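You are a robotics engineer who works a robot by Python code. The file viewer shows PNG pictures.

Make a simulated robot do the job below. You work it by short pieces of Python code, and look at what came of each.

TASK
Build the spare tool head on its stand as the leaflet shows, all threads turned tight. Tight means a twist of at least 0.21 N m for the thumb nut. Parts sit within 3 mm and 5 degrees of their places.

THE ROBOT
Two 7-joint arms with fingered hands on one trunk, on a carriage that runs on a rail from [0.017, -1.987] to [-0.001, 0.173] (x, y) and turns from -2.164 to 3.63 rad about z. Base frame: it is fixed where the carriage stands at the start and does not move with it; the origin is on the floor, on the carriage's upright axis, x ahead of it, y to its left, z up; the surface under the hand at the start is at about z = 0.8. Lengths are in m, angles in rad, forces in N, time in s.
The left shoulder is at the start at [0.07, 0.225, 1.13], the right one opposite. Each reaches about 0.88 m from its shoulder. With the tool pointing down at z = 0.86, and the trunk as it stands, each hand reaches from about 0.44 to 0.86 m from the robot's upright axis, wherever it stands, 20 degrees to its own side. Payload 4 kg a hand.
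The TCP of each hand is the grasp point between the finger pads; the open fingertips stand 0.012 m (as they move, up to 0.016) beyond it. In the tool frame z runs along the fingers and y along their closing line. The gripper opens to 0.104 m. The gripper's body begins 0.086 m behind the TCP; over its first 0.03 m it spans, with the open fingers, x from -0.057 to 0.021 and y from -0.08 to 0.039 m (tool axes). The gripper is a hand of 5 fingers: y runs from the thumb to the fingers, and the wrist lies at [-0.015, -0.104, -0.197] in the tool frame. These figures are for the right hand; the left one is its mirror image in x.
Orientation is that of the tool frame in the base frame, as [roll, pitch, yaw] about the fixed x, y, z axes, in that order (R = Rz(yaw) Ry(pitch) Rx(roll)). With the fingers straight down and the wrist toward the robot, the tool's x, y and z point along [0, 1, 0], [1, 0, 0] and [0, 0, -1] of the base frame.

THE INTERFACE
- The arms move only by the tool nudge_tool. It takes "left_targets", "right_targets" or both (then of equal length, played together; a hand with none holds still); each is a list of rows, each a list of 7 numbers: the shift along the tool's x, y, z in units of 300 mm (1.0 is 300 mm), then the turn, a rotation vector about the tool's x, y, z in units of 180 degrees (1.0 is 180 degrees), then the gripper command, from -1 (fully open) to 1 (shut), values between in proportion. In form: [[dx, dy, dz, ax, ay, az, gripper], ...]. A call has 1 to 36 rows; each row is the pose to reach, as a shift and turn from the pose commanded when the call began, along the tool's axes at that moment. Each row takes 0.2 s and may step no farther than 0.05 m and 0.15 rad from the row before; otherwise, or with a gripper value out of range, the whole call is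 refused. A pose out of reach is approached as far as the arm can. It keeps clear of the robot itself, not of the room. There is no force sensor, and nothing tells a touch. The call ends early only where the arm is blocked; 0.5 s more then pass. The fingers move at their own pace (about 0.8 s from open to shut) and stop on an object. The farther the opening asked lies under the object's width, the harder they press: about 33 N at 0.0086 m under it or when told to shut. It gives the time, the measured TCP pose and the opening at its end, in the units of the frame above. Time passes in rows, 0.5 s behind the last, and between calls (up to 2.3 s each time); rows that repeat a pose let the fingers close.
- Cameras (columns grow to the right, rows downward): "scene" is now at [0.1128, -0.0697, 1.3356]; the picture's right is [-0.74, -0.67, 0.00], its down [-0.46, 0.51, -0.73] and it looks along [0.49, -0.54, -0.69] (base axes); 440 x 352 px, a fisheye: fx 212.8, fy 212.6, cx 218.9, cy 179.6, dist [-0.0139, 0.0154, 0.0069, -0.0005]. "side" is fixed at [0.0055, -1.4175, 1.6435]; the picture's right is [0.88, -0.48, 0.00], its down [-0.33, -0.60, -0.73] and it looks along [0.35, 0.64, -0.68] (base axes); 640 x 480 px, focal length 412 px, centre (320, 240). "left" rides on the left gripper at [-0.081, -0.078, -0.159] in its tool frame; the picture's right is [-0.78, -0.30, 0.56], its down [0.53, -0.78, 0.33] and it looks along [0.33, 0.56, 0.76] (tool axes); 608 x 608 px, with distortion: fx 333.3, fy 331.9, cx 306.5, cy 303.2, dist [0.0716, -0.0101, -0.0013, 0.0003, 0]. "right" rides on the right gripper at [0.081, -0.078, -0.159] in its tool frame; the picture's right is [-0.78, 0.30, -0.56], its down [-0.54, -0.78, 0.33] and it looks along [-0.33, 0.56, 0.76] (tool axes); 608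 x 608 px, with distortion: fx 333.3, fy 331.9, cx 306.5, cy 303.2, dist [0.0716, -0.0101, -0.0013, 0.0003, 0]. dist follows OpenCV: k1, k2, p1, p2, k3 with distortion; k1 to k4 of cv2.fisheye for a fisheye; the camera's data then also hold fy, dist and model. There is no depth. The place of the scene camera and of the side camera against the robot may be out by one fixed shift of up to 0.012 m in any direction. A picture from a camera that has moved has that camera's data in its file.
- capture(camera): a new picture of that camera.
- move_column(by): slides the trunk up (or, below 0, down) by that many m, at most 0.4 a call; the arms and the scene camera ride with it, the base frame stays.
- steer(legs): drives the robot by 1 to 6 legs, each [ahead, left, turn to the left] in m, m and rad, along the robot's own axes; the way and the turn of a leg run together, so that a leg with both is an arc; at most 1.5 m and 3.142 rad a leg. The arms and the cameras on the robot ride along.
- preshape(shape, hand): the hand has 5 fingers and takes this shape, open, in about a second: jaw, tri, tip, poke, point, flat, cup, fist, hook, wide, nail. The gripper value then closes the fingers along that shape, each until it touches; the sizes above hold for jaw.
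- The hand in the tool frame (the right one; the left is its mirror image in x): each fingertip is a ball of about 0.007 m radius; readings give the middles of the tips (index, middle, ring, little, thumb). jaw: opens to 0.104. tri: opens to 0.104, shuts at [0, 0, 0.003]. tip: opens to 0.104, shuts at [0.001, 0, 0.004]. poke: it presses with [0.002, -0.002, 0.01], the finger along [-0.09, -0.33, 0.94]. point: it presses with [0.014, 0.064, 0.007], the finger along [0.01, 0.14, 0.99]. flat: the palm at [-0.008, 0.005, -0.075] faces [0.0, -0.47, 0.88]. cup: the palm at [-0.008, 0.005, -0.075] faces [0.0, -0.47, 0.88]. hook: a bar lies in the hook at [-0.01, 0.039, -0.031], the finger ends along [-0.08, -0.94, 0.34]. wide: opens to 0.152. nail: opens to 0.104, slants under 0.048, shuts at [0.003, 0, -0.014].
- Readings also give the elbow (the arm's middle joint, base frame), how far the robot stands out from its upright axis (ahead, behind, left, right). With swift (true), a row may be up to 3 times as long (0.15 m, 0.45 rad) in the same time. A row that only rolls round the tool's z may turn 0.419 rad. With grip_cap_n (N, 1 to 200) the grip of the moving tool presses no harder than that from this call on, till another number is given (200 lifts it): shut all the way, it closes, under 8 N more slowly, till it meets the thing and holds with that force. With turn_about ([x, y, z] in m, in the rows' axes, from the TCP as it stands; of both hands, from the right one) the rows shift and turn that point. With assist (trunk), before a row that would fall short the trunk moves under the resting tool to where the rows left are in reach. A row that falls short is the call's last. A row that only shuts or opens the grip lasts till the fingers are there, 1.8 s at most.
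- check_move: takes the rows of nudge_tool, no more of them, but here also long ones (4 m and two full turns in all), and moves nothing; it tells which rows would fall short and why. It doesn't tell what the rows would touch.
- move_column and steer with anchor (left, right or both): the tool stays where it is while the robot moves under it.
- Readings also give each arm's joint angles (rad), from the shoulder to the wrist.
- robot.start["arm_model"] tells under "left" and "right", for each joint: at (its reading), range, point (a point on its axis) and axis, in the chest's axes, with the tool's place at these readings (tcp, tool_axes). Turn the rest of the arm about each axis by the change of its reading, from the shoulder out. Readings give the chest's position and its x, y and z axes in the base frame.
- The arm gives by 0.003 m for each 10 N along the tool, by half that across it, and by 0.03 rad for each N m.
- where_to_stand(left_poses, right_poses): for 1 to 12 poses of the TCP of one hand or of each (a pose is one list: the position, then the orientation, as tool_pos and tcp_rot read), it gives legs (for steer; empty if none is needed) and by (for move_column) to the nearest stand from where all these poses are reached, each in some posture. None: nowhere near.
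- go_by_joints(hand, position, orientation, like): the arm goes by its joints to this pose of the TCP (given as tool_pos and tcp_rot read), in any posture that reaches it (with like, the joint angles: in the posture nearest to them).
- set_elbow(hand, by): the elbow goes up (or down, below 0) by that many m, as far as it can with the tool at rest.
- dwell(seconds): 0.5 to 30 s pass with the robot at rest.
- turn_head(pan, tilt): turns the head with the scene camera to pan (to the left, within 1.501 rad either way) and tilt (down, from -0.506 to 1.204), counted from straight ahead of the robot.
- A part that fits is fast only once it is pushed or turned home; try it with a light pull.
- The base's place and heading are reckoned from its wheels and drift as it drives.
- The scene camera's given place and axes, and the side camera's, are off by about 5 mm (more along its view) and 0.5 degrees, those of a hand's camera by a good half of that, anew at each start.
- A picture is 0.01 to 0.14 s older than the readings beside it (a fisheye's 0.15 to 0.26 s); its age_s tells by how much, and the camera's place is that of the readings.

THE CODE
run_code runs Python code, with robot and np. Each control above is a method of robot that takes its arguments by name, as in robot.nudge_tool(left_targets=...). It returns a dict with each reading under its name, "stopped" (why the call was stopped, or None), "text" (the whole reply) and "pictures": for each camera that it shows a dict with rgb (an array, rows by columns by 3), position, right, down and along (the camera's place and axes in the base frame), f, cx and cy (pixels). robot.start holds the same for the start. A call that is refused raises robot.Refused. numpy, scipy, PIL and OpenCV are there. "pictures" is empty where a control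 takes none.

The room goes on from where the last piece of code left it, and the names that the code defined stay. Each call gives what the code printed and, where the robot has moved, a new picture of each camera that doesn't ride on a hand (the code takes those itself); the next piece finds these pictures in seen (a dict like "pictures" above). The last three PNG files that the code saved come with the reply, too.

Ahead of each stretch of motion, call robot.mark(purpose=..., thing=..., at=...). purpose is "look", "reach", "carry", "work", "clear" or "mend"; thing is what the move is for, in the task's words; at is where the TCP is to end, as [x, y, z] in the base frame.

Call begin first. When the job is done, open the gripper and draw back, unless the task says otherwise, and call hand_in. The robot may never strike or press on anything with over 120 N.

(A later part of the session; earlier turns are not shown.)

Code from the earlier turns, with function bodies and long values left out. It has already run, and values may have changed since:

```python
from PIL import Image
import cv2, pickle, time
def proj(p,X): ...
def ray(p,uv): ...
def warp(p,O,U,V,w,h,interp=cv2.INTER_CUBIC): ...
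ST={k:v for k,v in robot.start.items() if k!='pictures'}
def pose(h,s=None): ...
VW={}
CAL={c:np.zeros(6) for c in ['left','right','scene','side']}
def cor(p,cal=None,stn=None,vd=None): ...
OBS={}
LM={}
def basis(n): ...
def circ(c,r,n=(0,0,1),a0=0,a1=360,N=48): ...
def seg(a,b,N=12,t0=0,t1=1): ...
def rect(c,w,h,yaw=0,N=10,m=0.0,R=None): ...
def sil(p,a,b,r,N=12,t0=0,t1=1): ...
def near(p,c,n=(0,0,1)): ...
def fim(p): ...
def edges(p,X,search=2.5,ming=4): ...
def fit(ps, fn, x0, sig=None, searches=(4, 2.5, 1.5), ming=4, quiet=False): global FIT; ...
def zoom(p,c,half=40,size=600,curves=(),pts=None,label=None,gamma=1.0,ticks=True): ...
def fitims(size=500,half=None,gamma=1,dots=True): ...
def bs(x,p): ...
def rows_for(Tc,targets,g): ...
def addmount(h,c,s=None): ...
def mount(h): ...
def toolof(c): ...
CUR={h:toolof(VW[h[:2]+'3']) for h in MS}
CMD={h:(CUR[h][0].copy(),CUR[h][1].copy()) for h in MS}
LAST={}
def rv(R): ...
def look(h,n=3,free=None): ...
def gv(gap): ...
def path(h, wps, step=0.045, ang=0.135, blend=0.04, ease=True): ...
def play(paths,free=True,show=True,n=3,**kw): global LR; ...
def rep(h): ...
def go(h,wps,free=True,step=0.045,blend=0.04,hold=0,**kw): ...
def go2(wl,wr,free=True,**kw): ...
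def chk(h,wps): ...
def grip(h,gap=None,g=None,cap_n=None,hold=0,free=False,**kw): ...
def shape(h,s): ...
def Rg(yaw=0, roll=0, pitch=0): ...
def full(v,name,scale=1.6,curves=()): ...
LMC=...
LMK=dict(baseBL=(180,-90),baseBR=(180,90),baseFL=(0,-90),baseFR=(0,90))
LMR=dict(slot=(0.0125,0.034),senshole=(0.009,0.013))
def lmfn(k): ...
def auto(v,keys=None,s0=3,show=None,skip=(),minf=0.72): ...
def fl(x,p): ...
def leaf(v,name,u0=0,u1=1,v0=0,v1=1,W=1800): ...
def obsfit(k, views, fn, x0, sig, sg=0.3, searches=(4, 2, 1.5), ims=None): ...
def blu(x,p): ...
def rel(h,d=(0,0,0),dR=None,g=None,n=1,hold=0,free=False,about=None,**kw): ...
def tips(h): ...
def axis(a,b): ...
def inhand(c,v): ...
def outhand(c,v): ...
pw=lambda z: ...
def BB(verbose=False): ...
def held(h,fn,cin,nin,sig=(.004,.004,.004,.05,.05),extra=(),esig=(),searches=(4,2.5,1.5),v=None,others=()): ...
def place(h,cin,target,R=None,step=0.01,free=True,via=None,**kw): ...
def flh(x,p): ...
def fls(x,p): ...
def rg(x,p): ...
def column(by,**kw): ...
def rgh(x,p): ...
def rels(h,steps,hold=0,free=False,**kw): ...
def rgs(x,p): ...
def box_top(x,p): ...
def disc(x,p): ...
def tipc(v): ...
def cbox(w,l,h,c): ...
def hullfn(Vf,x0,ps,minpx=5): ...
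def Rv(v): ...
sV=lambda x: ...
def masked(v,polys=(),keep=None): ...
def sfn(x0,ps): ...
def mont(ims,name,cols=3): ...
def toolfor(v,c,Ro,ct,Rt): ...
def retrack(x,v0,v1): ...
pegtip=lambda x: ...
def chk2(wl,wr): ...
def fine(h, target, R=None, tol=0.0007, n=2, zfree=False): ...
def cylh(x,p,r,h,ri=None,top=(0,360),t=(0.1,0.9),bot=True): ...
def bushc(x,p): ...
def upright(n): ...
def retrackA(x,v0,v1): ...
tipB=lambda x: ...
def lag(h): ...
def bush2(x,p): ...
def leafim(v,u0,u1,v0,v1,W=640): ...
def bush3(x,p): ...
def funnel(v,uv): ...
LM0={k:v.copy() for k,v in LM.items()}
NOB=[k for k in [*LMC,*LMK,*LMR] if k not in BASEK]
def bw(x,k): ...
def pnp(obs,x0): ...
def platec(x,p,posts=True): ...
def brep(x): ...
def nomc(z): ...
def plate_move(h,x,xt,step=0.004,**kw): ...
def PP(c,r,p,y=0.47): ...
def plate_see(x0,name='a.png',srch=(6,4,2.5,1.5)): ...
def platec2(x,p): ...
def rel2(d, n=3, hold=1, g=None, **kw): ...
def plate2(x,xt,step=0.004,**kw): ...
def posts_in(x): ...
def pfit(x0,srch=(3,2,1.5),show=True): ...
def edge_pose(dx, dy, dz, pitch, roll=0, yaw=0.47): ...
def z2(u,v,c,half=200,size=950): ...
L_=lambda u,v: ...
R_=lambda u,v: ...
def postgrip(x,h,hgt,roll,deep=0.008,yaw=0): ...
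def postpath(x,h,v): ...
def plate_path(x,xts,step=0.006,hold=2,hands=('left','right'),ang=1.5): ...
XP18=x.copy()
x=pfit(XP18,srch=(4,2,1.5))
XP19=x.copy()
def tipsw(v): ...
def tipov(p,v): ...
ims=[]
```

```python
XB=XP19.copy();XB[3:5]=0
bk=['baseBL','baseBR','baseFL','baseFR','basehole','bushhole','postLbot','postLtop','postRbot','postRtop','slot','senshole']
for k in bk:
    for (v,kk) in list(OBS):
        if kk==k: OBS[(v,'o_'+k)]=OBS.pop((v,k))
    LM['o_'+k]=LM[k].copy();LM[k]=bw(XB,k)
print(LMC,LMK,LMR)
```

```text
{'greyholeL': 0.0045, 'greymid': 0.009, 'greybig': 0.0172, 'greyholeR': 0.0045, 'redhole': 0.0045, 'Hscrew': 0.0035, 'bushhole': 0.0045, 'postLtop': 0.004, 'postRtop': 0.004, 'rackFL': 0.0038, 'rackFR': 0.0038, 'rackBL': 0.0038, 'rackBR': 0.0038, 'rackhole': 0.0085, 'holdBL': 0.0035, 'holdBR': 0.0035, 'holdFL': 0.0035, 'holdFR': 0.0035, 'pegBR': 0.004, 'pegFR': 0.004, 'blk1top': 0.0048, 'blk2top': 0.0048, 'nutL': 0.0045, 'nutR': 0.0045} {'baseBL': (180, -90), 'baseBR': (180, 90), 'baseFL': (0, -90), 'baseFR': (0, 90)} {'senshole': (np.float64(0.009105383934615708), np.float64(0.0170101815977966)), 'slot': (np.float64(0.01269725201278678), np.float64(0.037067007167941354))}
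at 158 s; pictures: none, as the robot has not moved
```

```python
NEWK=NOB+[k for k in bk if k not in('bushhole','basehole','postLbot','postRbot','senshole')]
for v in ['le124','ri125','le126','ri127']: print(auto(v,NEWK))
BB()
ps=[cor('le126'),cor('ri127')]
b0=bw(XB,'bushtop')
xb=fit(ps,bush3,[*b0,0,0,0.0089,0.0131],[.002,.002,.003,.01,.01,.0002,.0003]);print('bush top above plate',(xb[2]-XB[2])*1000,(xb[:2]-b0[:2])*1000)
ims=fitims(620,gamma=1.3)
print(LM['ringtop'],bw(XB,'basehole'))
xr=fit(ps,lambda x,p:[circ(x[:3],x[5],axis(x[3],x[4])),circ(x[:3],x[6],axis(x[3],x[4]))],[*bw(XB,'basehole')[:2],XB[2]+0.035,0,0,0.0275,0.022],[.002,.002,.005,.02,.02,.003,.003],searches=(5,3,2));ims+=fitims(620)
ims+=[zoom(p,bw(XB,[-0.047,-0.020,0.008]),40,620,gamma=1.3) for p in ps]
mont(ims,'a.png',3)
for yaw in (0,-20,-40):
    for pit in (0,19):
        print(yaw,pit,end=' ');chk('left',[(np.array([0.435,-0.62,1.06]),Rg(yaw,0,pit)),(b0+[0,0,0.0],Rg(yaw,0,pit))])
for yaw in (0,30,45,60):
    print('R',yaw,end=' ');chk('right',[(np.array([0.36,-0.86,1.0]),Rg(yaw,0,0)),(np.array([0.341,-0.868,0.895]),Rg(yaw,0,0)),(np.array([0.341,-0.868,0.95]),Rg(yaw,0,0)),(np.array([0.434,-0.653,0.98]),Rg(yaw,0,0)),(np.array([0.434,-0.653,0.92]),Rg(yaw,0,0))])
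```

```text
['greyholeL', 'greymid', 'greybig', 'greyholeR', 'redhole', 'Hscrew', 'rackFL', 'rackBL', 'holdBL', 'holdFL', 'holdFR', 'blk1top', 'nutR', 'baseBR', 'baseFL', 'baseFR', 'postLtop', 'postRtop', 'slot']
['greyholeL', 'greymid', 'greybig', 'greyholeR', 'pegBR', 'pegFR', 'blk1top', 'baseBL', 'baseFL', 'baseFR', 'postLtop', 'postRtop']
['greyholeL', 'greymid', 'greybig', 'greyholeR', 'redhole', 'rackFL', 'rackBL', 'holdBL', 'holdFL', 'blk1top', 'nutL', 'nutR', 'baseBR', 'baseFL', 'baseFR', 'postLtop', 'slot']
['greyholeL', 'greymid', 'greybig', 'greyholeR', 'pegBR', 'pegFR', 'blk1top', 'blk2top', 'baseBL', 'baseFL', 'baseFR', 'postLtop', 'postRtop']
fit [ 0.4345 -0.6527  0.8764  0.0032 -0.0012  0.0089  0.0132] sd [0.12 0.15 0.21 9.36 9.82 0.08 0.27] inl 98/128 med 0.15
bush top above plate 18.65869976011114 [ 0.1026 -0.0705]
[ 0.3246 -0.5351  0.8236] [ 0.4334 -0.5523  0.8577]
fit [ 0.4338 -0.5535  0.8904  0.0036  0.0295  0.025   0.025 ] sd [0.1  0.09 0.12 8.29 5.42 0.1  0.1 ] inl 144/192 med 0.22
0 0 every row is in reach
0 19 every row is in reach
-20 0 every row is in reach
-20 19 every row is in reach
-40 0 every row is in reach
-40 19 every row is in reach
R 0 right hand would fall short: row 1, 2 (row 1: joint 4 at its end (1 is at the shoulder); short by 0.025 m and 0.14 rad; another posture of the arm reaches the last pose; with assist the robot looks for a place from which the rows are in reach)
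R 30 every row is in reach
R 45 every row is in reach
R 60 every row is in reach
at 158 s; pictures: scene, side, a.png
```

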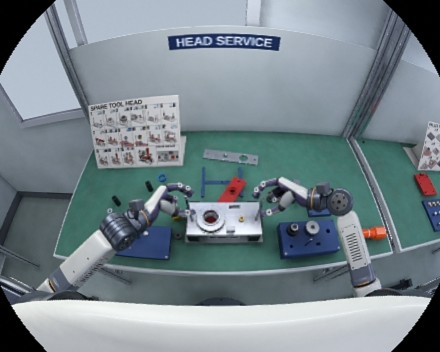

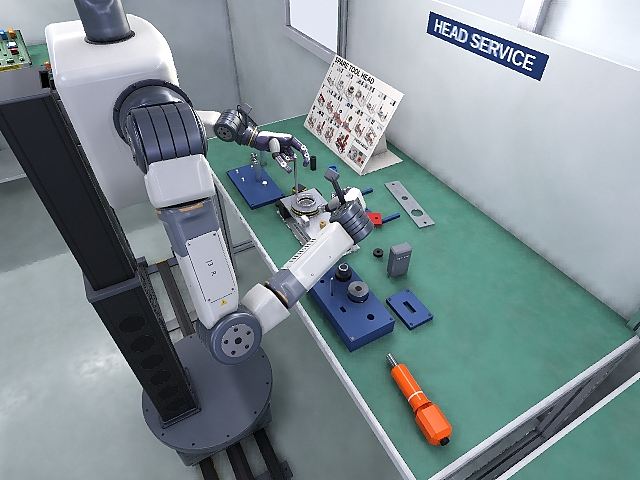

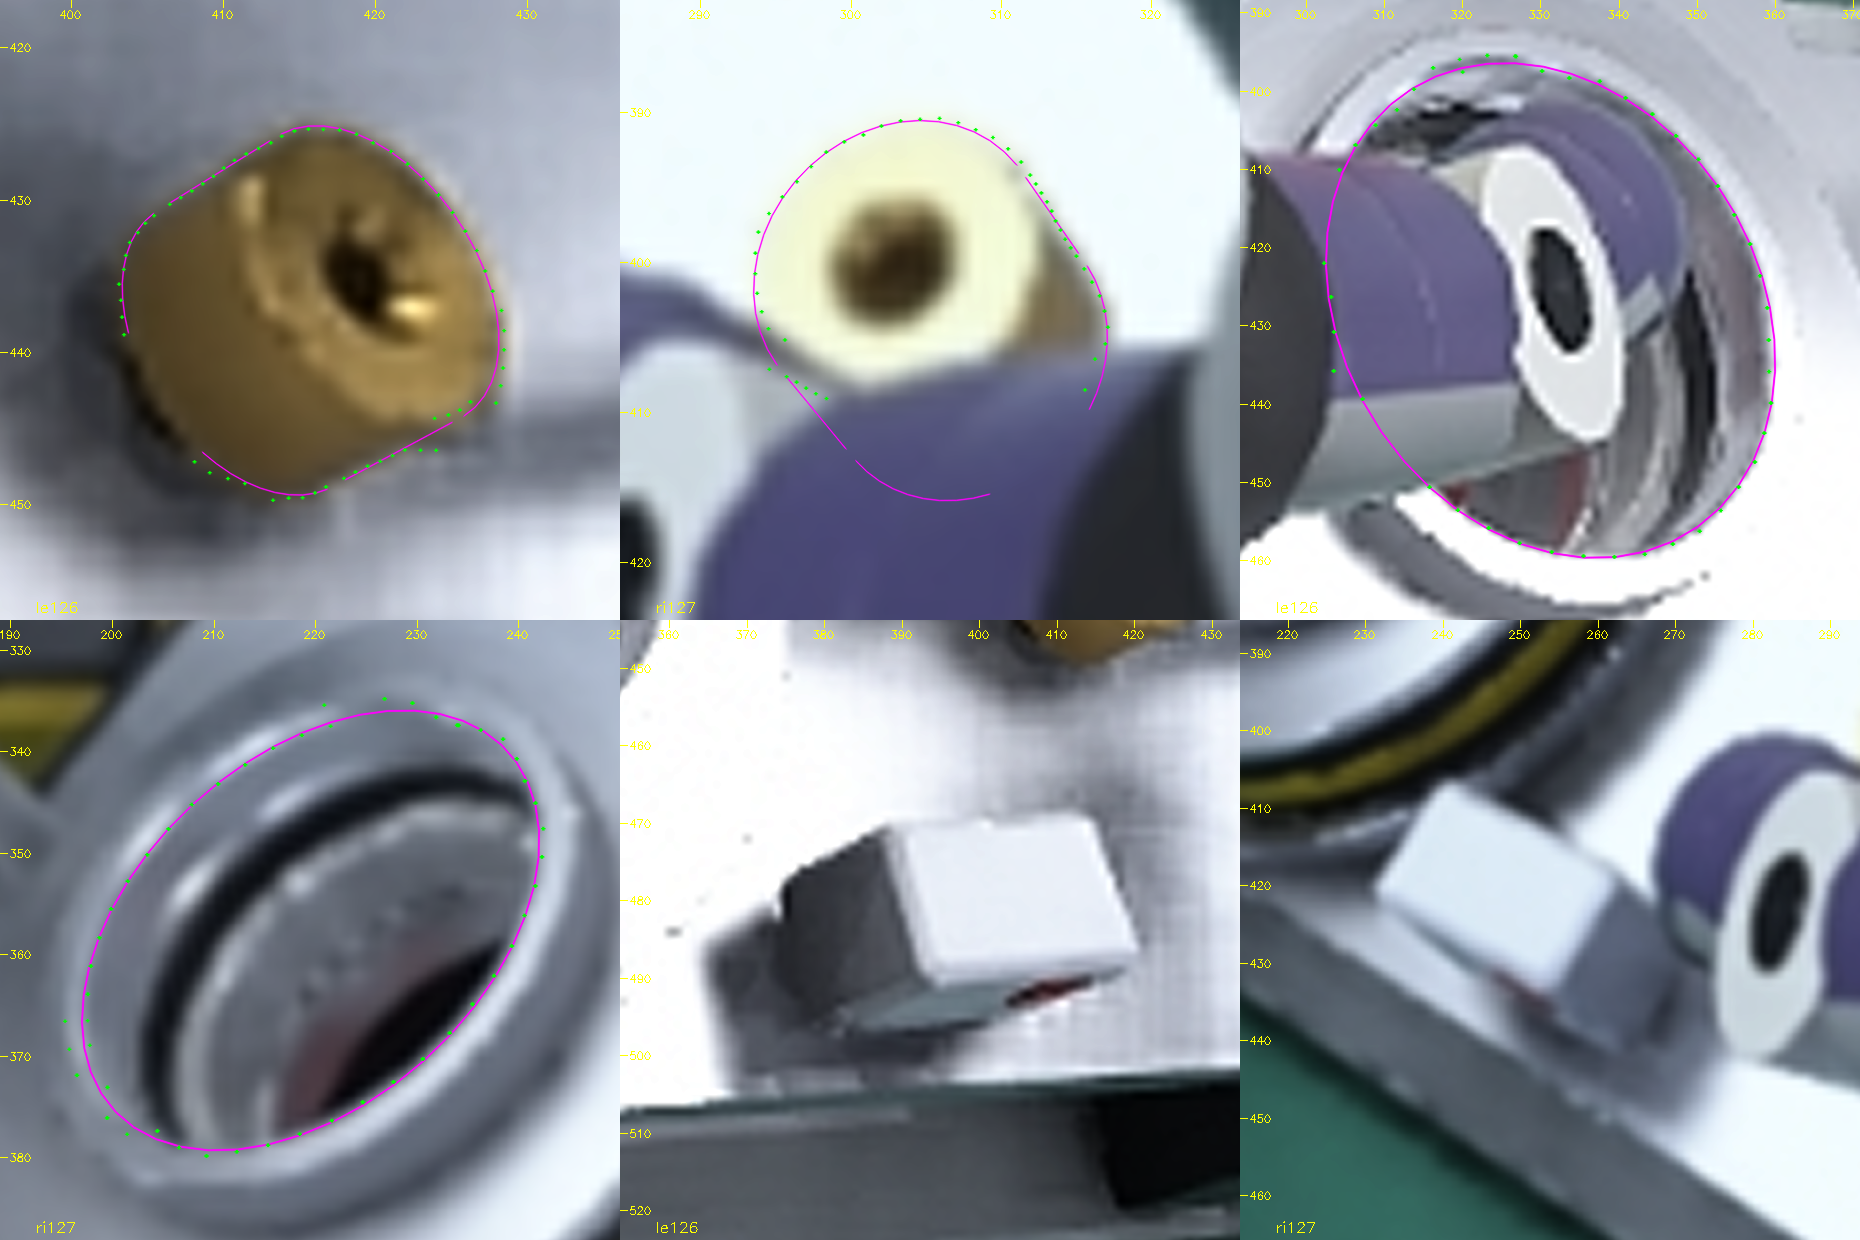

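```python
pl0,Rl0=CUR['left'];pr0,Rr0=CUR['right']
RP=Rg(-20,0,15)
wl=[(pl0+Rl0@[0,0,-0.03]+[0,0,0.02],Rl0,None,0.025),(np.array([0.437,-0.485,1.062]),Rg(4,-45,3),None),(np.array([0.434,-0.635,1.052]),RP,None)]
wr=[(pr0+Rr0@[0,0.002,-0.04]+[0,0,0.01],Rr0,None,0.025),(np.array([0.42,-0.79,1.02]),Rg(30,35,0),None),(np.array([0.345,-0.865,0.965]),Rg(60,0,0),None)]
chk2([w[:2] for w in wl],[w[:2] for w in wr])
vl=path('left',wl,blend=0.02);vr=path('right',wr,blend=0.02);postpath(XB,'left',vl[:7]);postpath(XB,'right',vr[:5]);print(len(vl),len(vr))
print(np.round([q[0] for q in vl],3))
```

```text
every row is in reach
left [ 7. -1.  2.] [-21.  -1. -15.] 45
left [-11.  -1.   6.] [-11.  -1.   6.] 45
left [ 5. -2. 20.] [ 5. -2. 20.] 45
left [23. -4. 30.] [23. -4. 30.] 45
left [37. -6. 31.] [37. -6. 31.] 45
left [50. -8. 22.] [50. -8. 22.] 45
left [ 64. -12.  15.] [ 64. -12.  15.] 45
right [0. 2. 2.] [ 21.   2. -13.] 45
right [18.  2. 12.] [18.  2. 12.] 45
right [23. 11. 29.] [23. 11. 29.] 45
right [34. 26. 39.] [34. 26. 39.] 45
right [45. 45. 44.] [45. 45. 44.] 45
12 12
[[ 0.435 -0.493  0.983]
 [ 0.432 -0.481  1.002]
 [ 0.433 -0.478  1.024]
 [ 0.436 -0.484  1.046]
 [ 0.437 -0.498  1.057]
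 [ 0.437 -0.519  1.056]
 [ 0.436 -0.54   1.055]
 [ 0.436 -0.561  1.053]
 [ 0.435 -0.583  1.052]
 [ 0.435 -0.604  1.05 ]
 [ 0.434 -0.625  1.049]
 [ 0.434 -0.636  1.048]]
at 158 s; pictures: scene, side
```

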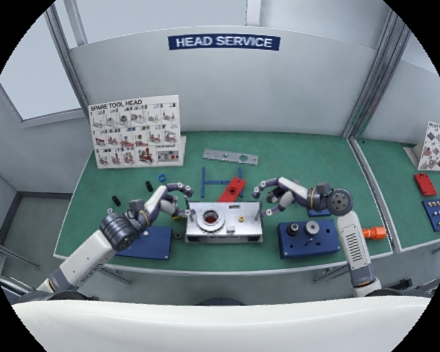

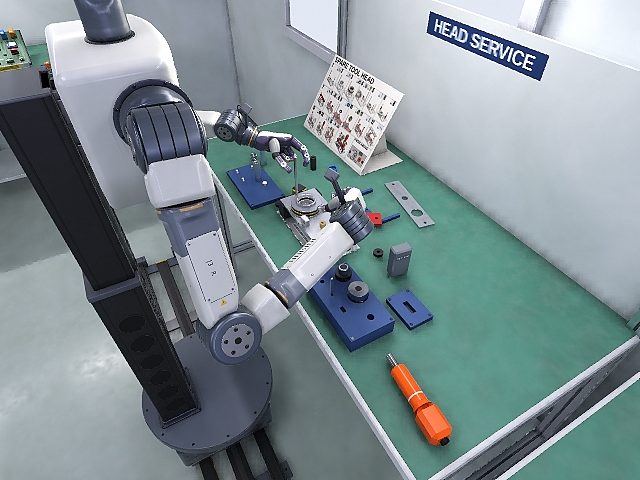

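```python
robot.mark(purpose='reach',thing='brass bush',at=[0.434,-0.635,1.052])
play({'left':vl,'right':vr},free=True)
assert CUR['left'][0][2]>1.045 and CUR['right'][0][2]>0.955
shape('left','poke');shape('right','tip')
for h in('left','right'): look(h,free=True);print(auto(LAST[h],NEWK))
BB()
full(LAST['left'],'a.png');full(LAST['right'],'b.png');print(ST['left_finger_gap'],ST['right_finger_gap'])
```

```text
left le128 t 160.8 p [ 0.4376 -0.6369  1.0498] rot [  0.33 -15.42 -19.73] meas-cmd [ 3.4 -0.7  1.5] [ 0.41 -0.41  0.14] gap 0.0459 chest z 1.3153
right ri129 t 160.8 p [ 0.3434 -0.8638  0.9635] rot [ 0.1   0.31 60.36] meas-cmd [-1.3  1.3 -0.6] [-0.18  0.04  0.22] gap 0.0455 chest z 1.3153
poke [[-0.0022, 0.0042, 0.0031], [0.0083, -0.0024, -0.0419], [0.0249, -0.0075, -0.0488], [0.0382, -0.0094, -0.0575], [-0.0125, -0.0007, -0.0371]] 0.0
tip [[0.0, 0.056, 0.0032], [-0.009, -0.0031, -0.0438], [-0.0251, -0.0069, -0.0546], [-0.0362, -0.0084, -0.0619], [0.0004, -0.0585, 0.0024]] 0.0961
['greymid', 'greybig', 'greyholeR', 'redhole', 'Hscrew', 'rackBL', 'holdBL', 'blk1top', 'nutR', 'baseFR', 'postRtop']
['greyholeL', 'greymid', 'redhole', 'Hscrew', 'rackFL', 'rackBL', 'rackBR', 'rackhole', 'holdBR', 'holdFR', 'pegBR', 'pegFR', 'blk1top', 'baseBL', 'baseFL', 'baseFR']
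0.0 0.0961
at 167 s; pictures: scene, side, a.png, b.png
```

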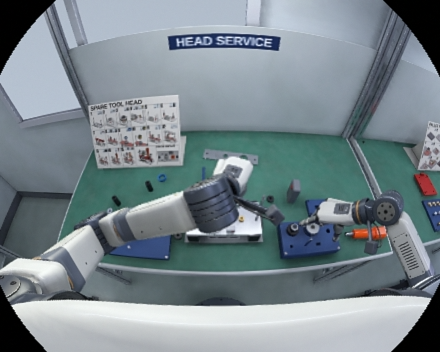

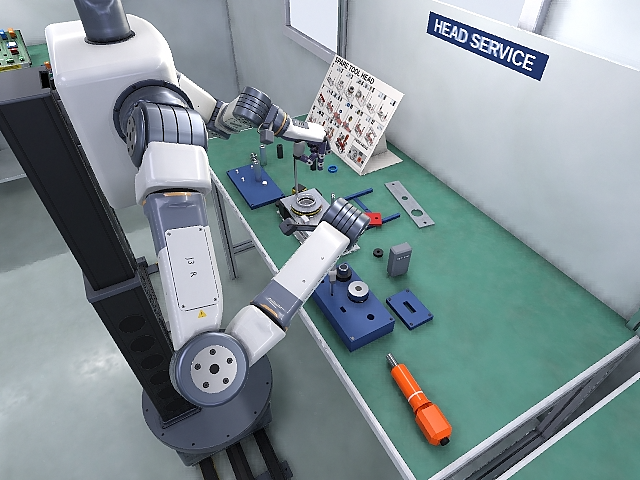

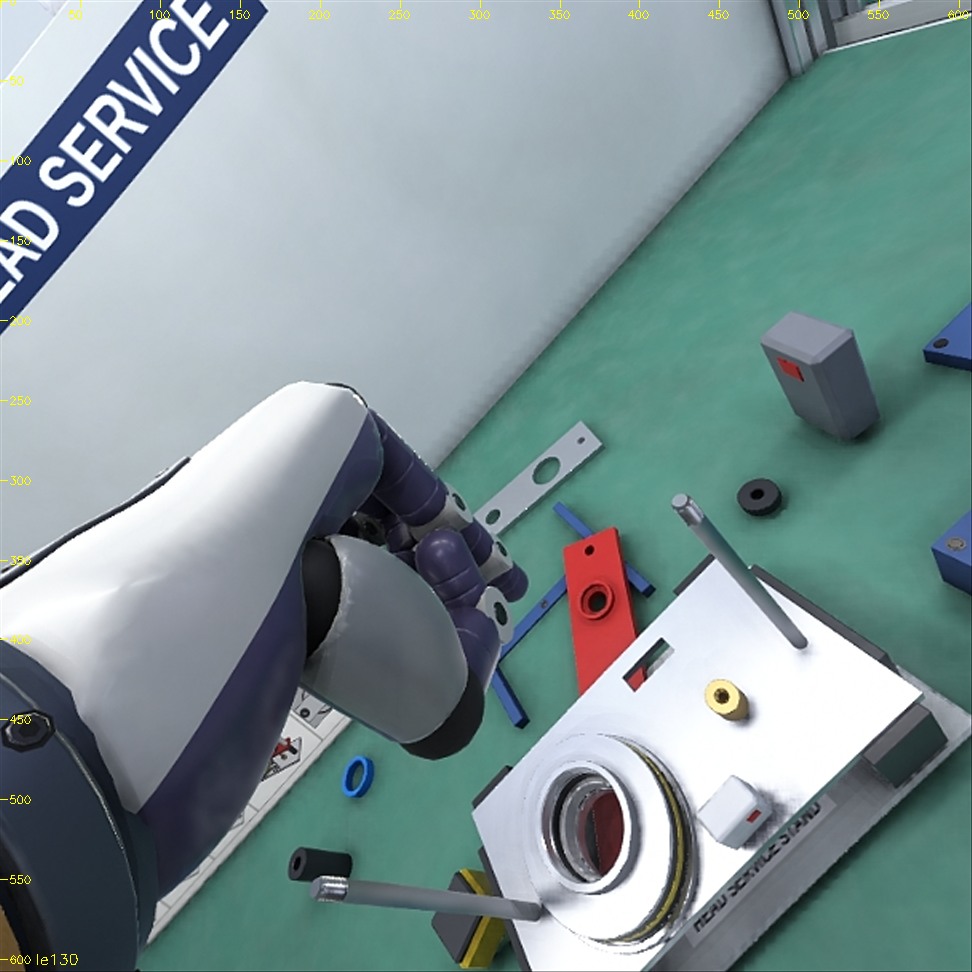

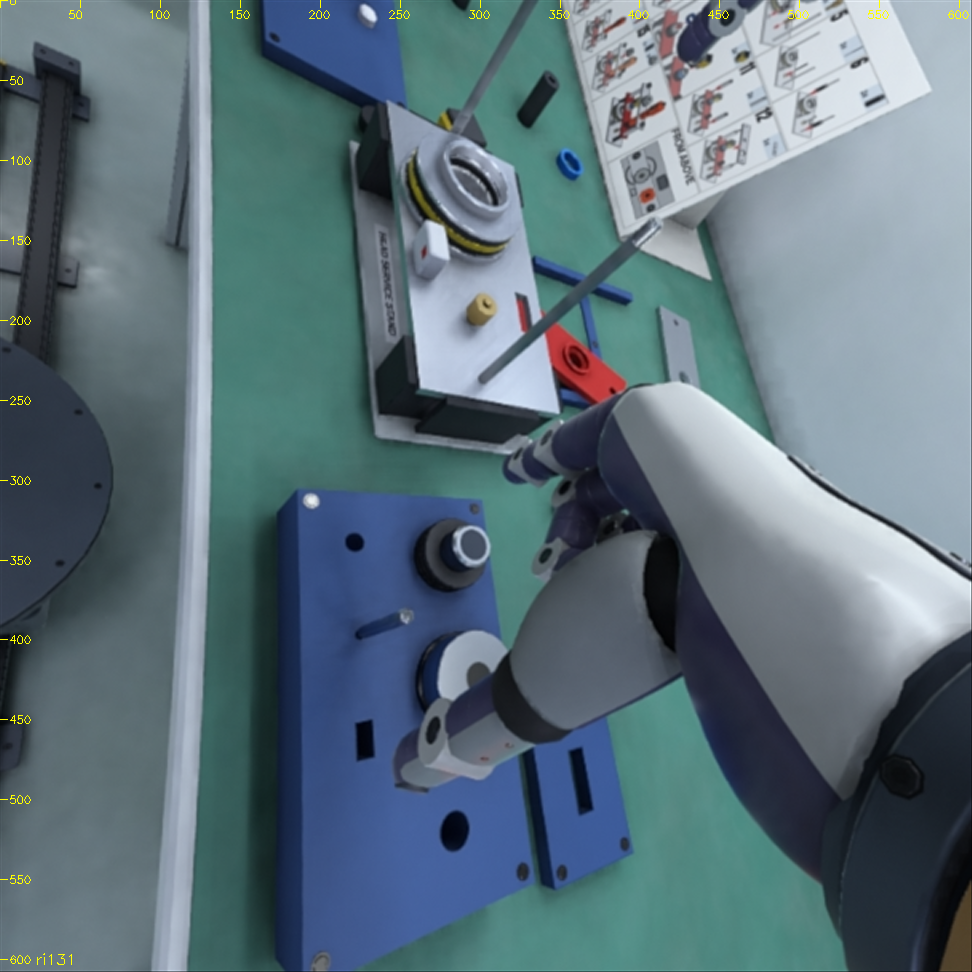

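```python
TP=np.array([-0.0022,0.0042,0.0031])
bt=np.r_[bw(XB,'bushhole')[:2],0.8764]
tgt=bt+[0,0,0.006+0.007]
robot.mark(purpose='reach',thing='brass bush',at=[float(v) for v in tgt-RP@TP])
go('left',[(tgt+[0,0.004,0.11]-RP@TP,RP,None,0.04),(tgt+[0,0,0.012]-RP@TP,RP,None,0.035),(tgt-RP@TP,RP,None,0.008)],hold=1,blend=0.01,grip_cap_n=200)
look('right')
for h in('left','right'): print(auto(LAST[h],NEWK))
BB()
pl,pr=cor(LAST['left']),cor(LAST['right'])
T=tipsw(LAST['left'])[0];print('tip-bush',(T-bt)*1000,(CUR['left'][0]+CUR['left'][1]@TP-bt)*1000)
cv=lambda p:[(circ(T,0.007,n=p['position']-T),1),(circ(bt,0.0089),0)]
mont([zoom(pl,bt+[0,0,0.005],45,800,cv(pl)),zoom(pr,bt+[0,0,0.005],30,800,cv(pr))],'a.png',2)
```

```text
left le132 t 169.0 p [ 0.4285 -0.6464  0.8925] rot [ -0.09 -14.73 -20.38] meas-cmd [1.3 1.8 2.7] [ 0.36 -0.11 -0.26] gap 0.0 chest z 1.3159
['greybig', 'greyholeR', 'redhole', 'rackBL', 'holdBL', 'nutR', 'baseBR', 'baseFR']
['greyholeL', 'greymid', 'redhole', 'Hscrew', 'rackFL', 'rackBL', 'rackBR', 'rackhole', 'holdBR', 'holdFR', 'pegBR', 'pegFR', 'baseBR', 'baseFL', 'baseFR']
tip-bush [-7.6097  3.8376 12.8055] [-2.1184  2.4379 14.1828]
at 172 s; pictures: scene, side, a.png
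```

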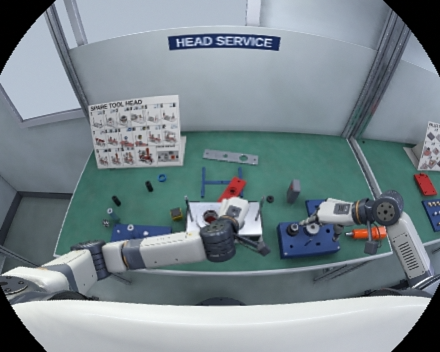

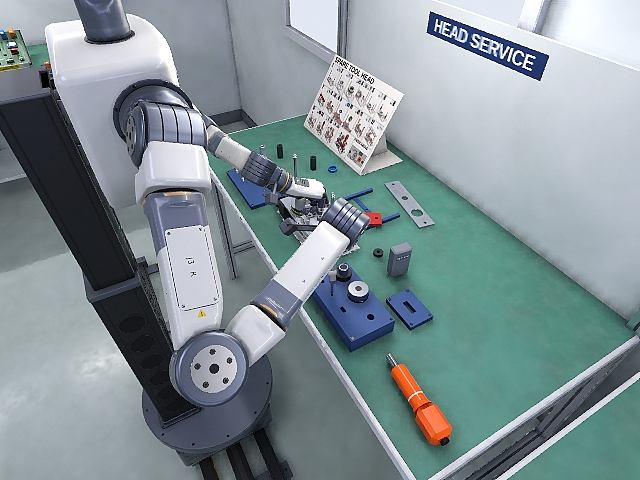

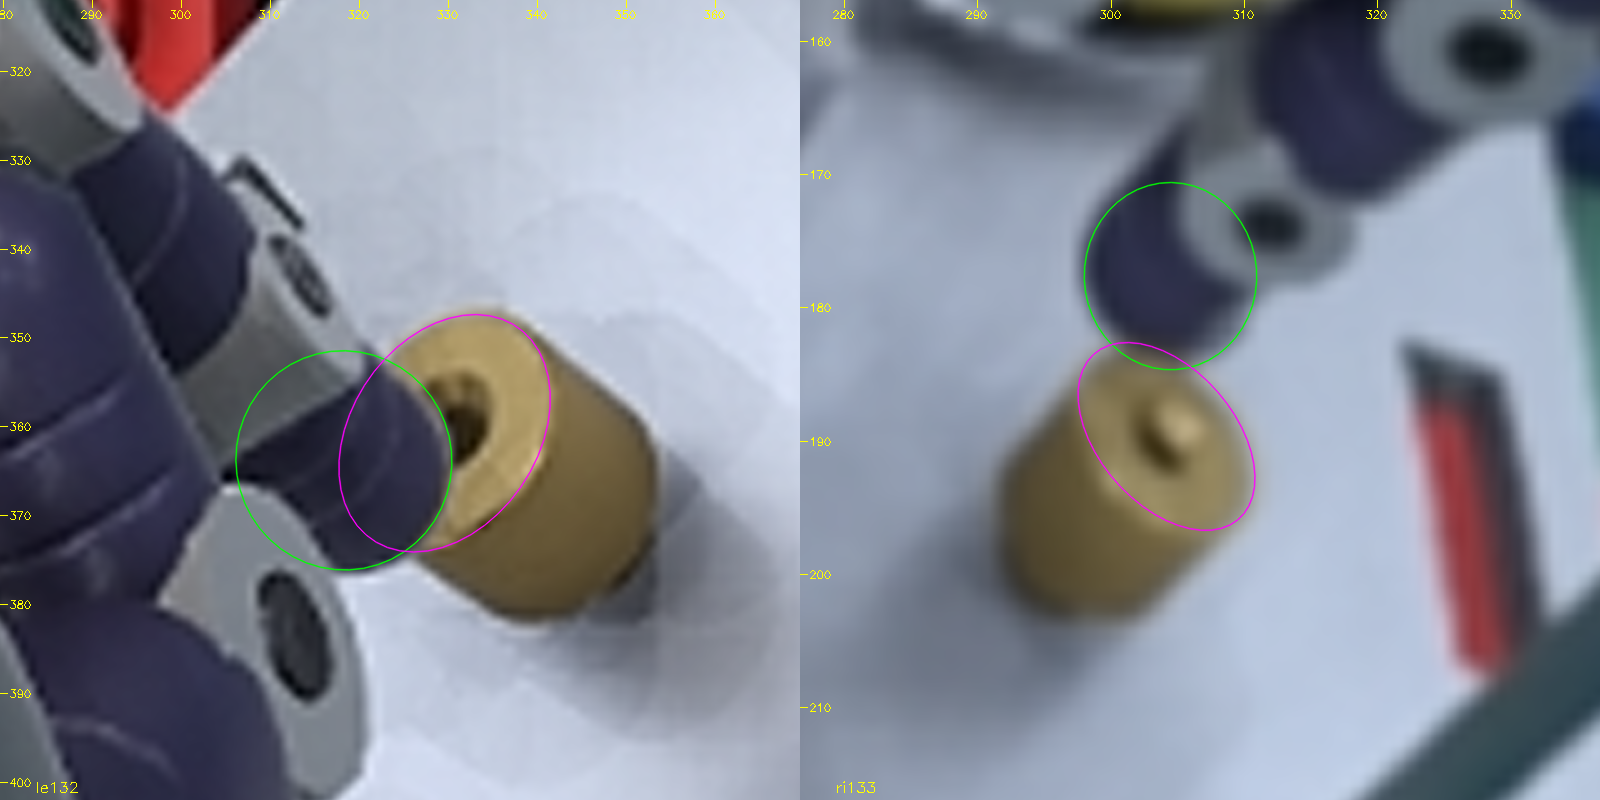

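```python
print(ST['left_fingertips'])
robot.mark(purpose='work',thing='brass bush',at=[float(v) for v in CUR['left'][0]+[0.007,-0.0036,-0.0065]])
rels('left',[((0.0068,-0.0034,-0.002),2),((0,0,-0.004),2)],hold=1)
look('right')
pl,pr=cor(LAST['left']),cor(LAST['right'])
T=tipsw(LAST['left'])[0];print('tip-bush',(T-bt)*1000,ST['left_fingertips'][0])
mont([zoom(pl,bt+[0,0,0.005],45,800,cv(pl)),zoom(pr,bt+[0,0,0.005],30,800,cv(pr))],'a.png',2)
```

```text
[[-0.0028, -0.0016, 0.003], [0.0092, -0.0037, -0.0469], [0.025, -0.0073, -0.0553], [0.0369, -0.0087, -0.062], [-0.0061, -0.0038, -0.0416]]
left le134 t 173.6 p [ 0.4349 -0.6517  0.8874] rot [ -0.12 -14.82 -20.34] meas-cmd [ 1.  -0.   3.6] [ 0.3  -0.18 -0.23] gap 0.0 chest z 1.3159
tip-bush [-1.1697 -1.4274  7.7224] [-0.0028, -0.0016, 0.003]
at 177 s; pictures: scene, side, a.png
```

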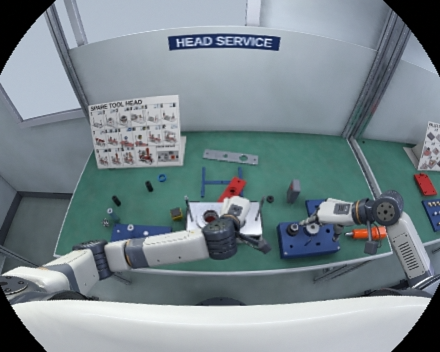

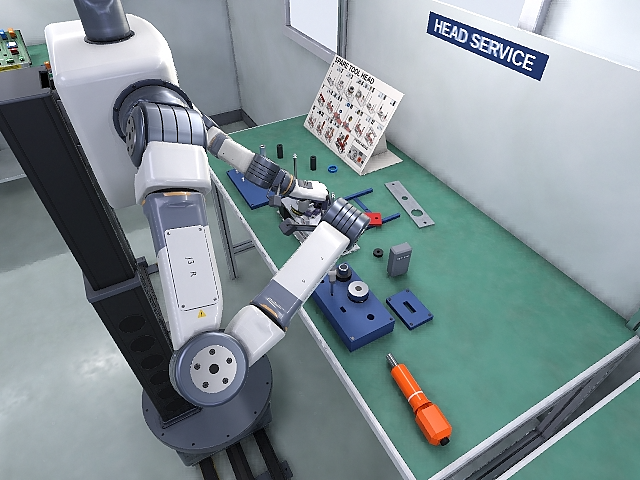

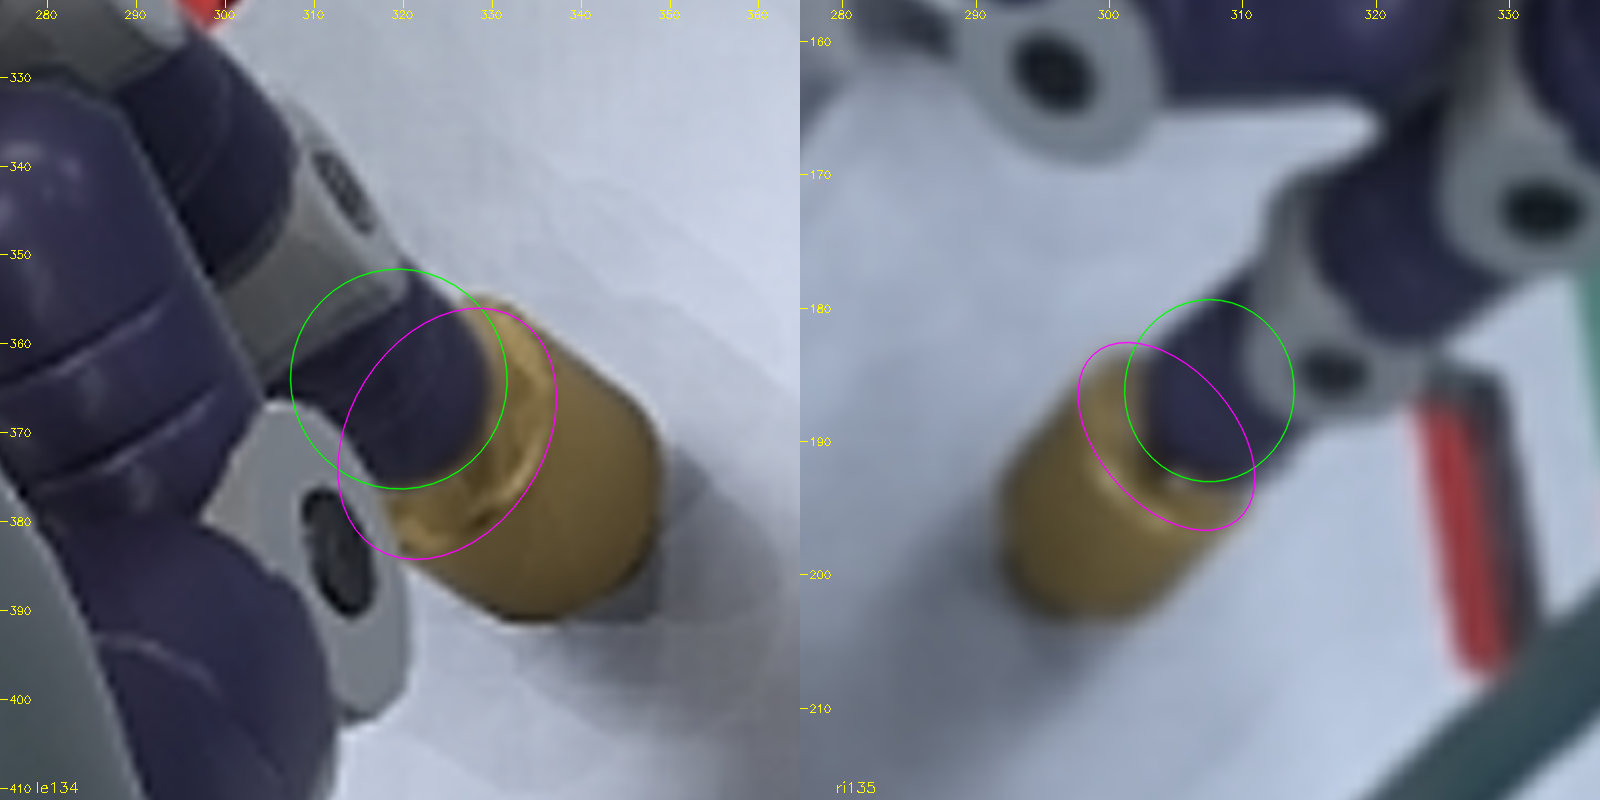

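```python
robot.mark(purpose='work',thing='brass bush',at=[float(v) for v in CUR['left'][0]+[0,0,-0.009]])
rels('left',[((0.0004,0.0004,-0.019),7)],hold=1)
look('right')
def bushfit():
    pl,pr=cor(LAST['left']),cor(LAST['right'])
    T=tipsw(LAST['left'])[0];print('tip above plate',(T-bw(XB,'bushhole'))*1000,ST['left_fingertips'][0])
    b=bw(XB,'bushhole');cv=lambda p:[(circ(T,0.007,n=p['position']-T),1),(circ(b+[0,0,0.0132],0.0089),0),(circ(b,0.0089),2)]
    mont([zoom(pl,b+[0,0,0.01],45,800,cv(pl)),zoom(pr,b+[0,0,0.01],30,800,cv(pr))],'a.png',2)
bushfit()
```

```text
left le136 t 178.8 p [ 0.4351 -0.651   0.8802] rot [ -0.48 -16.02 -20.24] meas-cmd [ 0.7  0.3 15.3] [-0.44 -1.19 -0.23] gap 0.0 chest z 1.3156
tip above plate [-0.2485  0.4066 19.6679] [-0.0015, -0.0012, 0.0025]
at 182 s; pictures: scene, side, a.png
```

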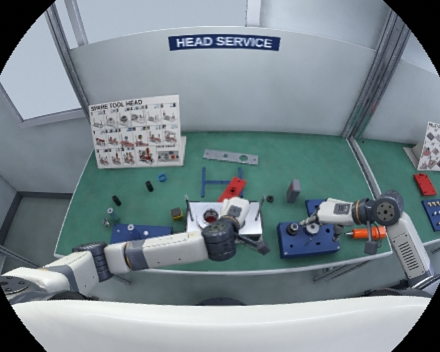

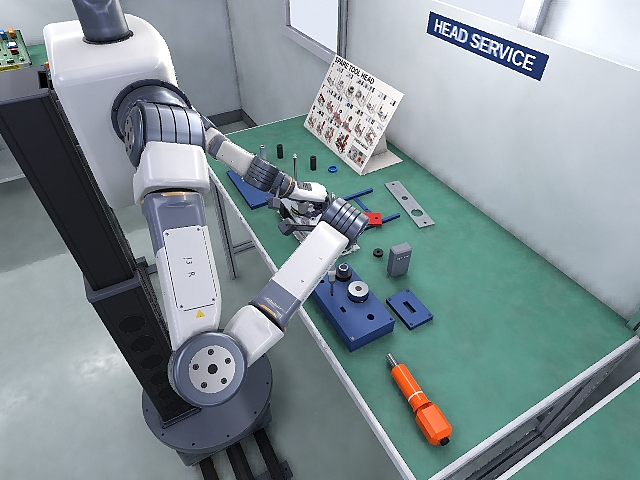

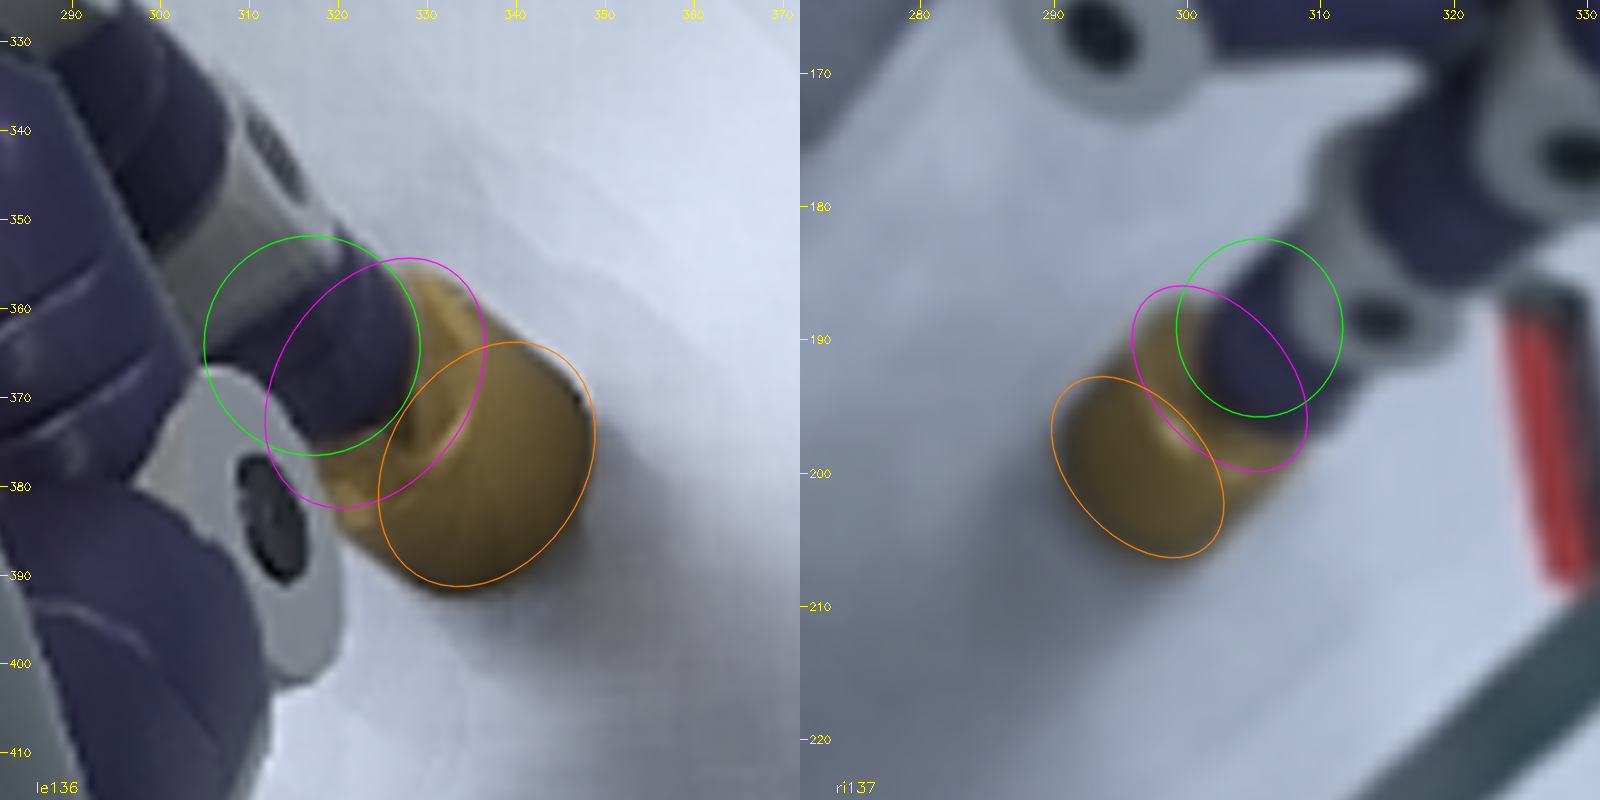

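```python
ps=[cor(v) for v in ['ri40','le61','ri39','le58']]
ims=[]
for p in ps:
    c=LM['pintop'];S=0.00003
    ims.append(warp(p,c+np.array([0.0075,0.0075,-0.0008]),np.array([0,-S,0]),np.array([-S,0,0]),500,500,cv2.INTER_LANCZOS4))
mont(ims,'a.png',4)
def pinm(x,p):
    c=x[:3];n=axis(x[3],x[4]);return sil(p,c,c-n*0.052,x[5],20,0.05,0.95)+[circ(c,0.0015,n,N=12)]
xp=fit(ps+[cor('ri131'),cor('ri133')],pinm,[*LM['pintop'],-0.01,0.015,0.0026],[.002,.002,.002,.03,.03,.001],searches=(3,2,1.5));mont(fitims(480),'b.png',3)
for yaw,roll in[(30,-20),(60,-20),(45,-20),(0,-15)]:
    print(yaw,roll,end=' ');chk('right',[(np.array([0.341,-0.868,0.95]),Rg(max(yaw,30),roll,0)),(np.array([0.341,-0.868,0.897]),Rg(max(yaw,30),roll,0)),(np.array([0.341,-0.868,0.95]),Rg(max(yaw,30),roll,0)),(np.array([0.38,-0.70,1.0]),Rg(yaw,roll,0)),(np.array([0.434,-0.653,0.96]),Rg(yaw,roll,0)),(np.array([0.434,-0.653,0.92]),Rg(yaw,roll,0))])
```

```text
fit [ 0.3414 -0.8667  0.9044 -0.02    0.0156  0.0033] sd [0.27 0.08 0.38 9.32 2.85 0.04] inl 200/312 med 0.40
30 -20 right hand would fall short: row 1, 3, 4 (row 1: joint 4 at its end (1 is at the shoulder); short by 0.002 m and 0.087 rad; another posture of the arm reaches the last pose; with assist the robot looks for a place from which the rows are in reach)
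60 -20 every row is in reach
45 -20 right hand would fall short: row 4 (row 4: joint 4 at its end (1 is at the shoulder); short by 0.159 m and 0.0 rad; another posture of the arm reaches the last pose; with assist the robot looks for a place from which the rows are in reach)
0 -15 right hand would fall short: row 4, 5 (row 4: joint 4 at its end (1 is at the shoulder); short by 0.179 m and 0.524 rad; another posture of the arm reaches the last pose; with assist the robot looks for a place from which the rows are in reach)
at 185 s; pictures: scene, side, a.png, b.png
```

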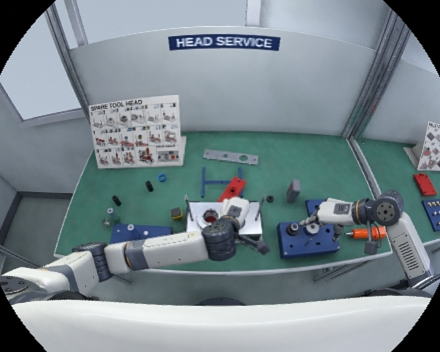

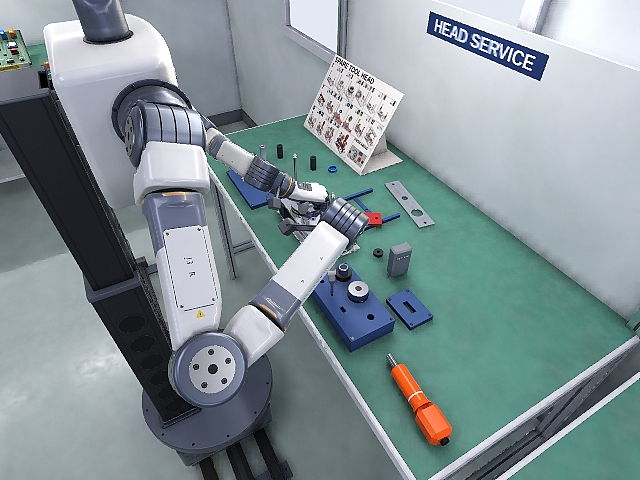

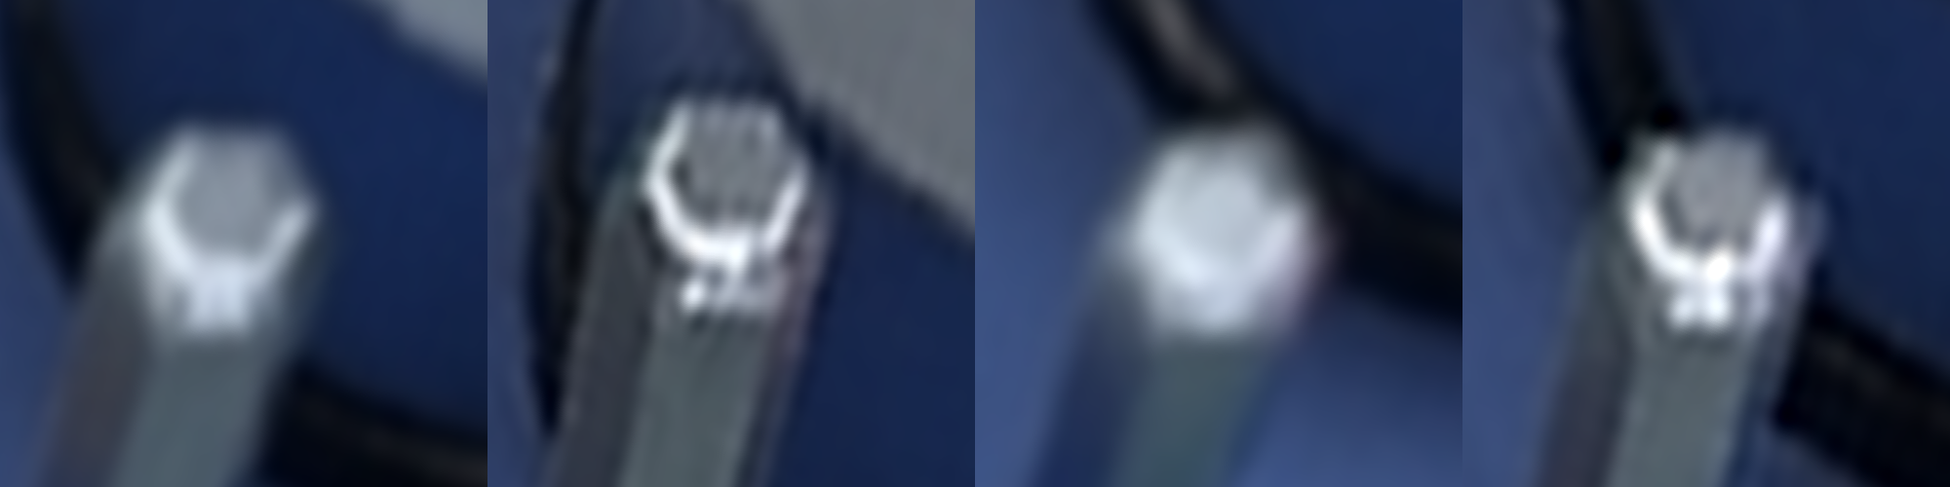

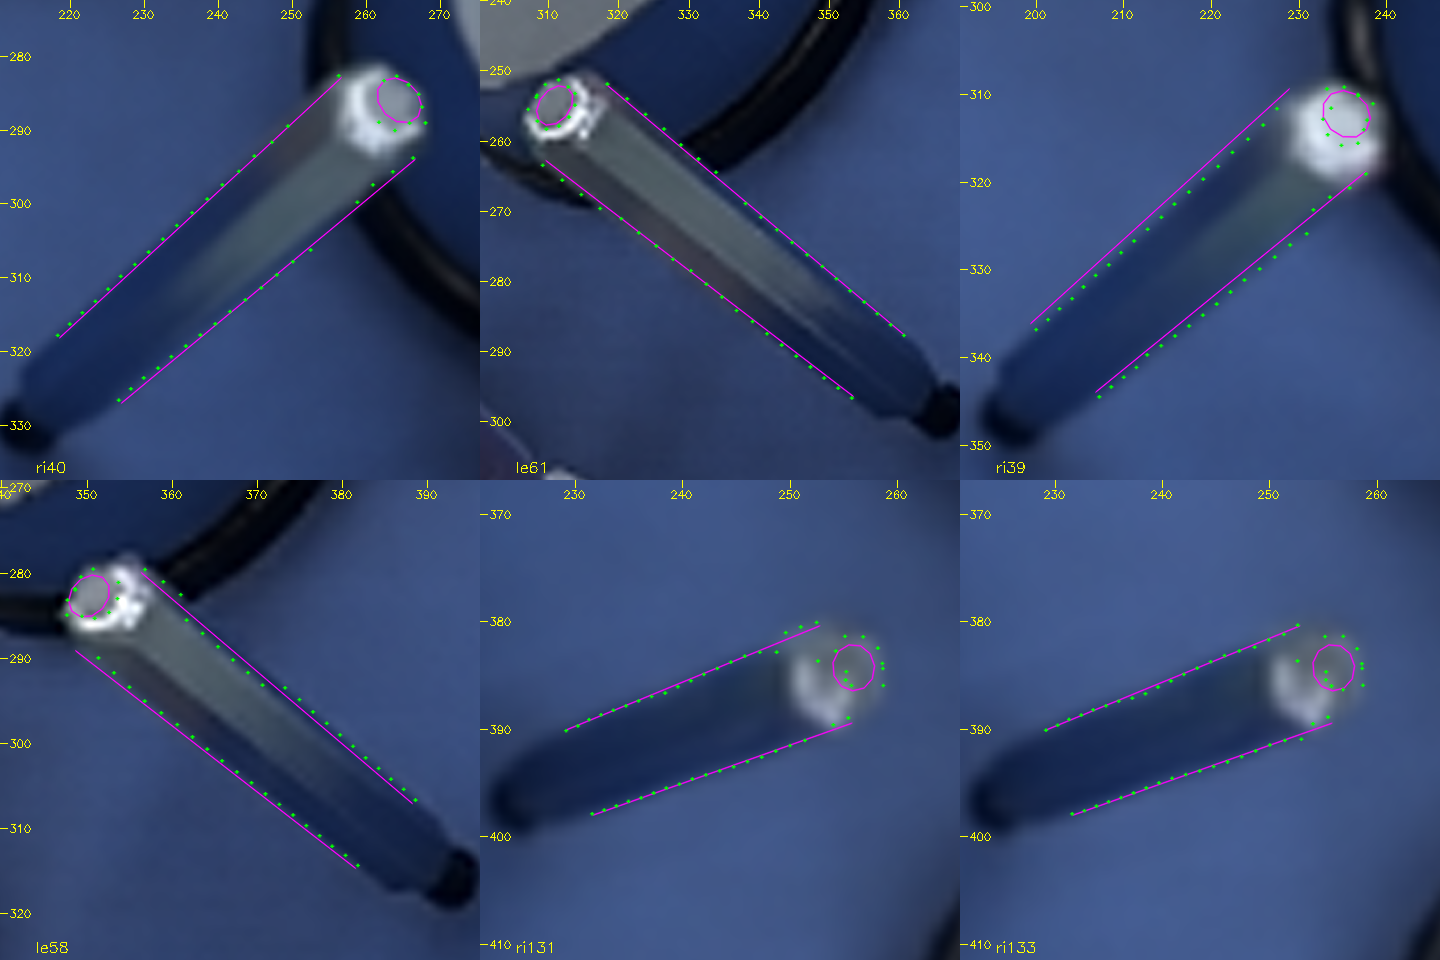

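```python
def toolpt(v,uv,xpl):
    p=cor(v);tp,tR=toolof(v);o=tR.T@(p['position']-tp);d=tR.T@ray(p,np.array(uv,float));return (o+d*(xpl-o[0])/d[0])*1000
full('ri127','a.png',2.2)
mont([zoom(cor('le108'),(540,340),75,950,gamma=0.7),zoom(cor('ri111'),(85,280),90,950,gamma=0.7)],'b.png',2)
sd_=seen['side'];
Image.fromarray(cv2.resize(sd_['rgb'][130:330,200:440],None,fx=6,fy=6,interpolation=cv2.INTER_CUBIC)).save('c.png')
```

```text
at 185 s; pictures: a.png, b.png, c.png
```

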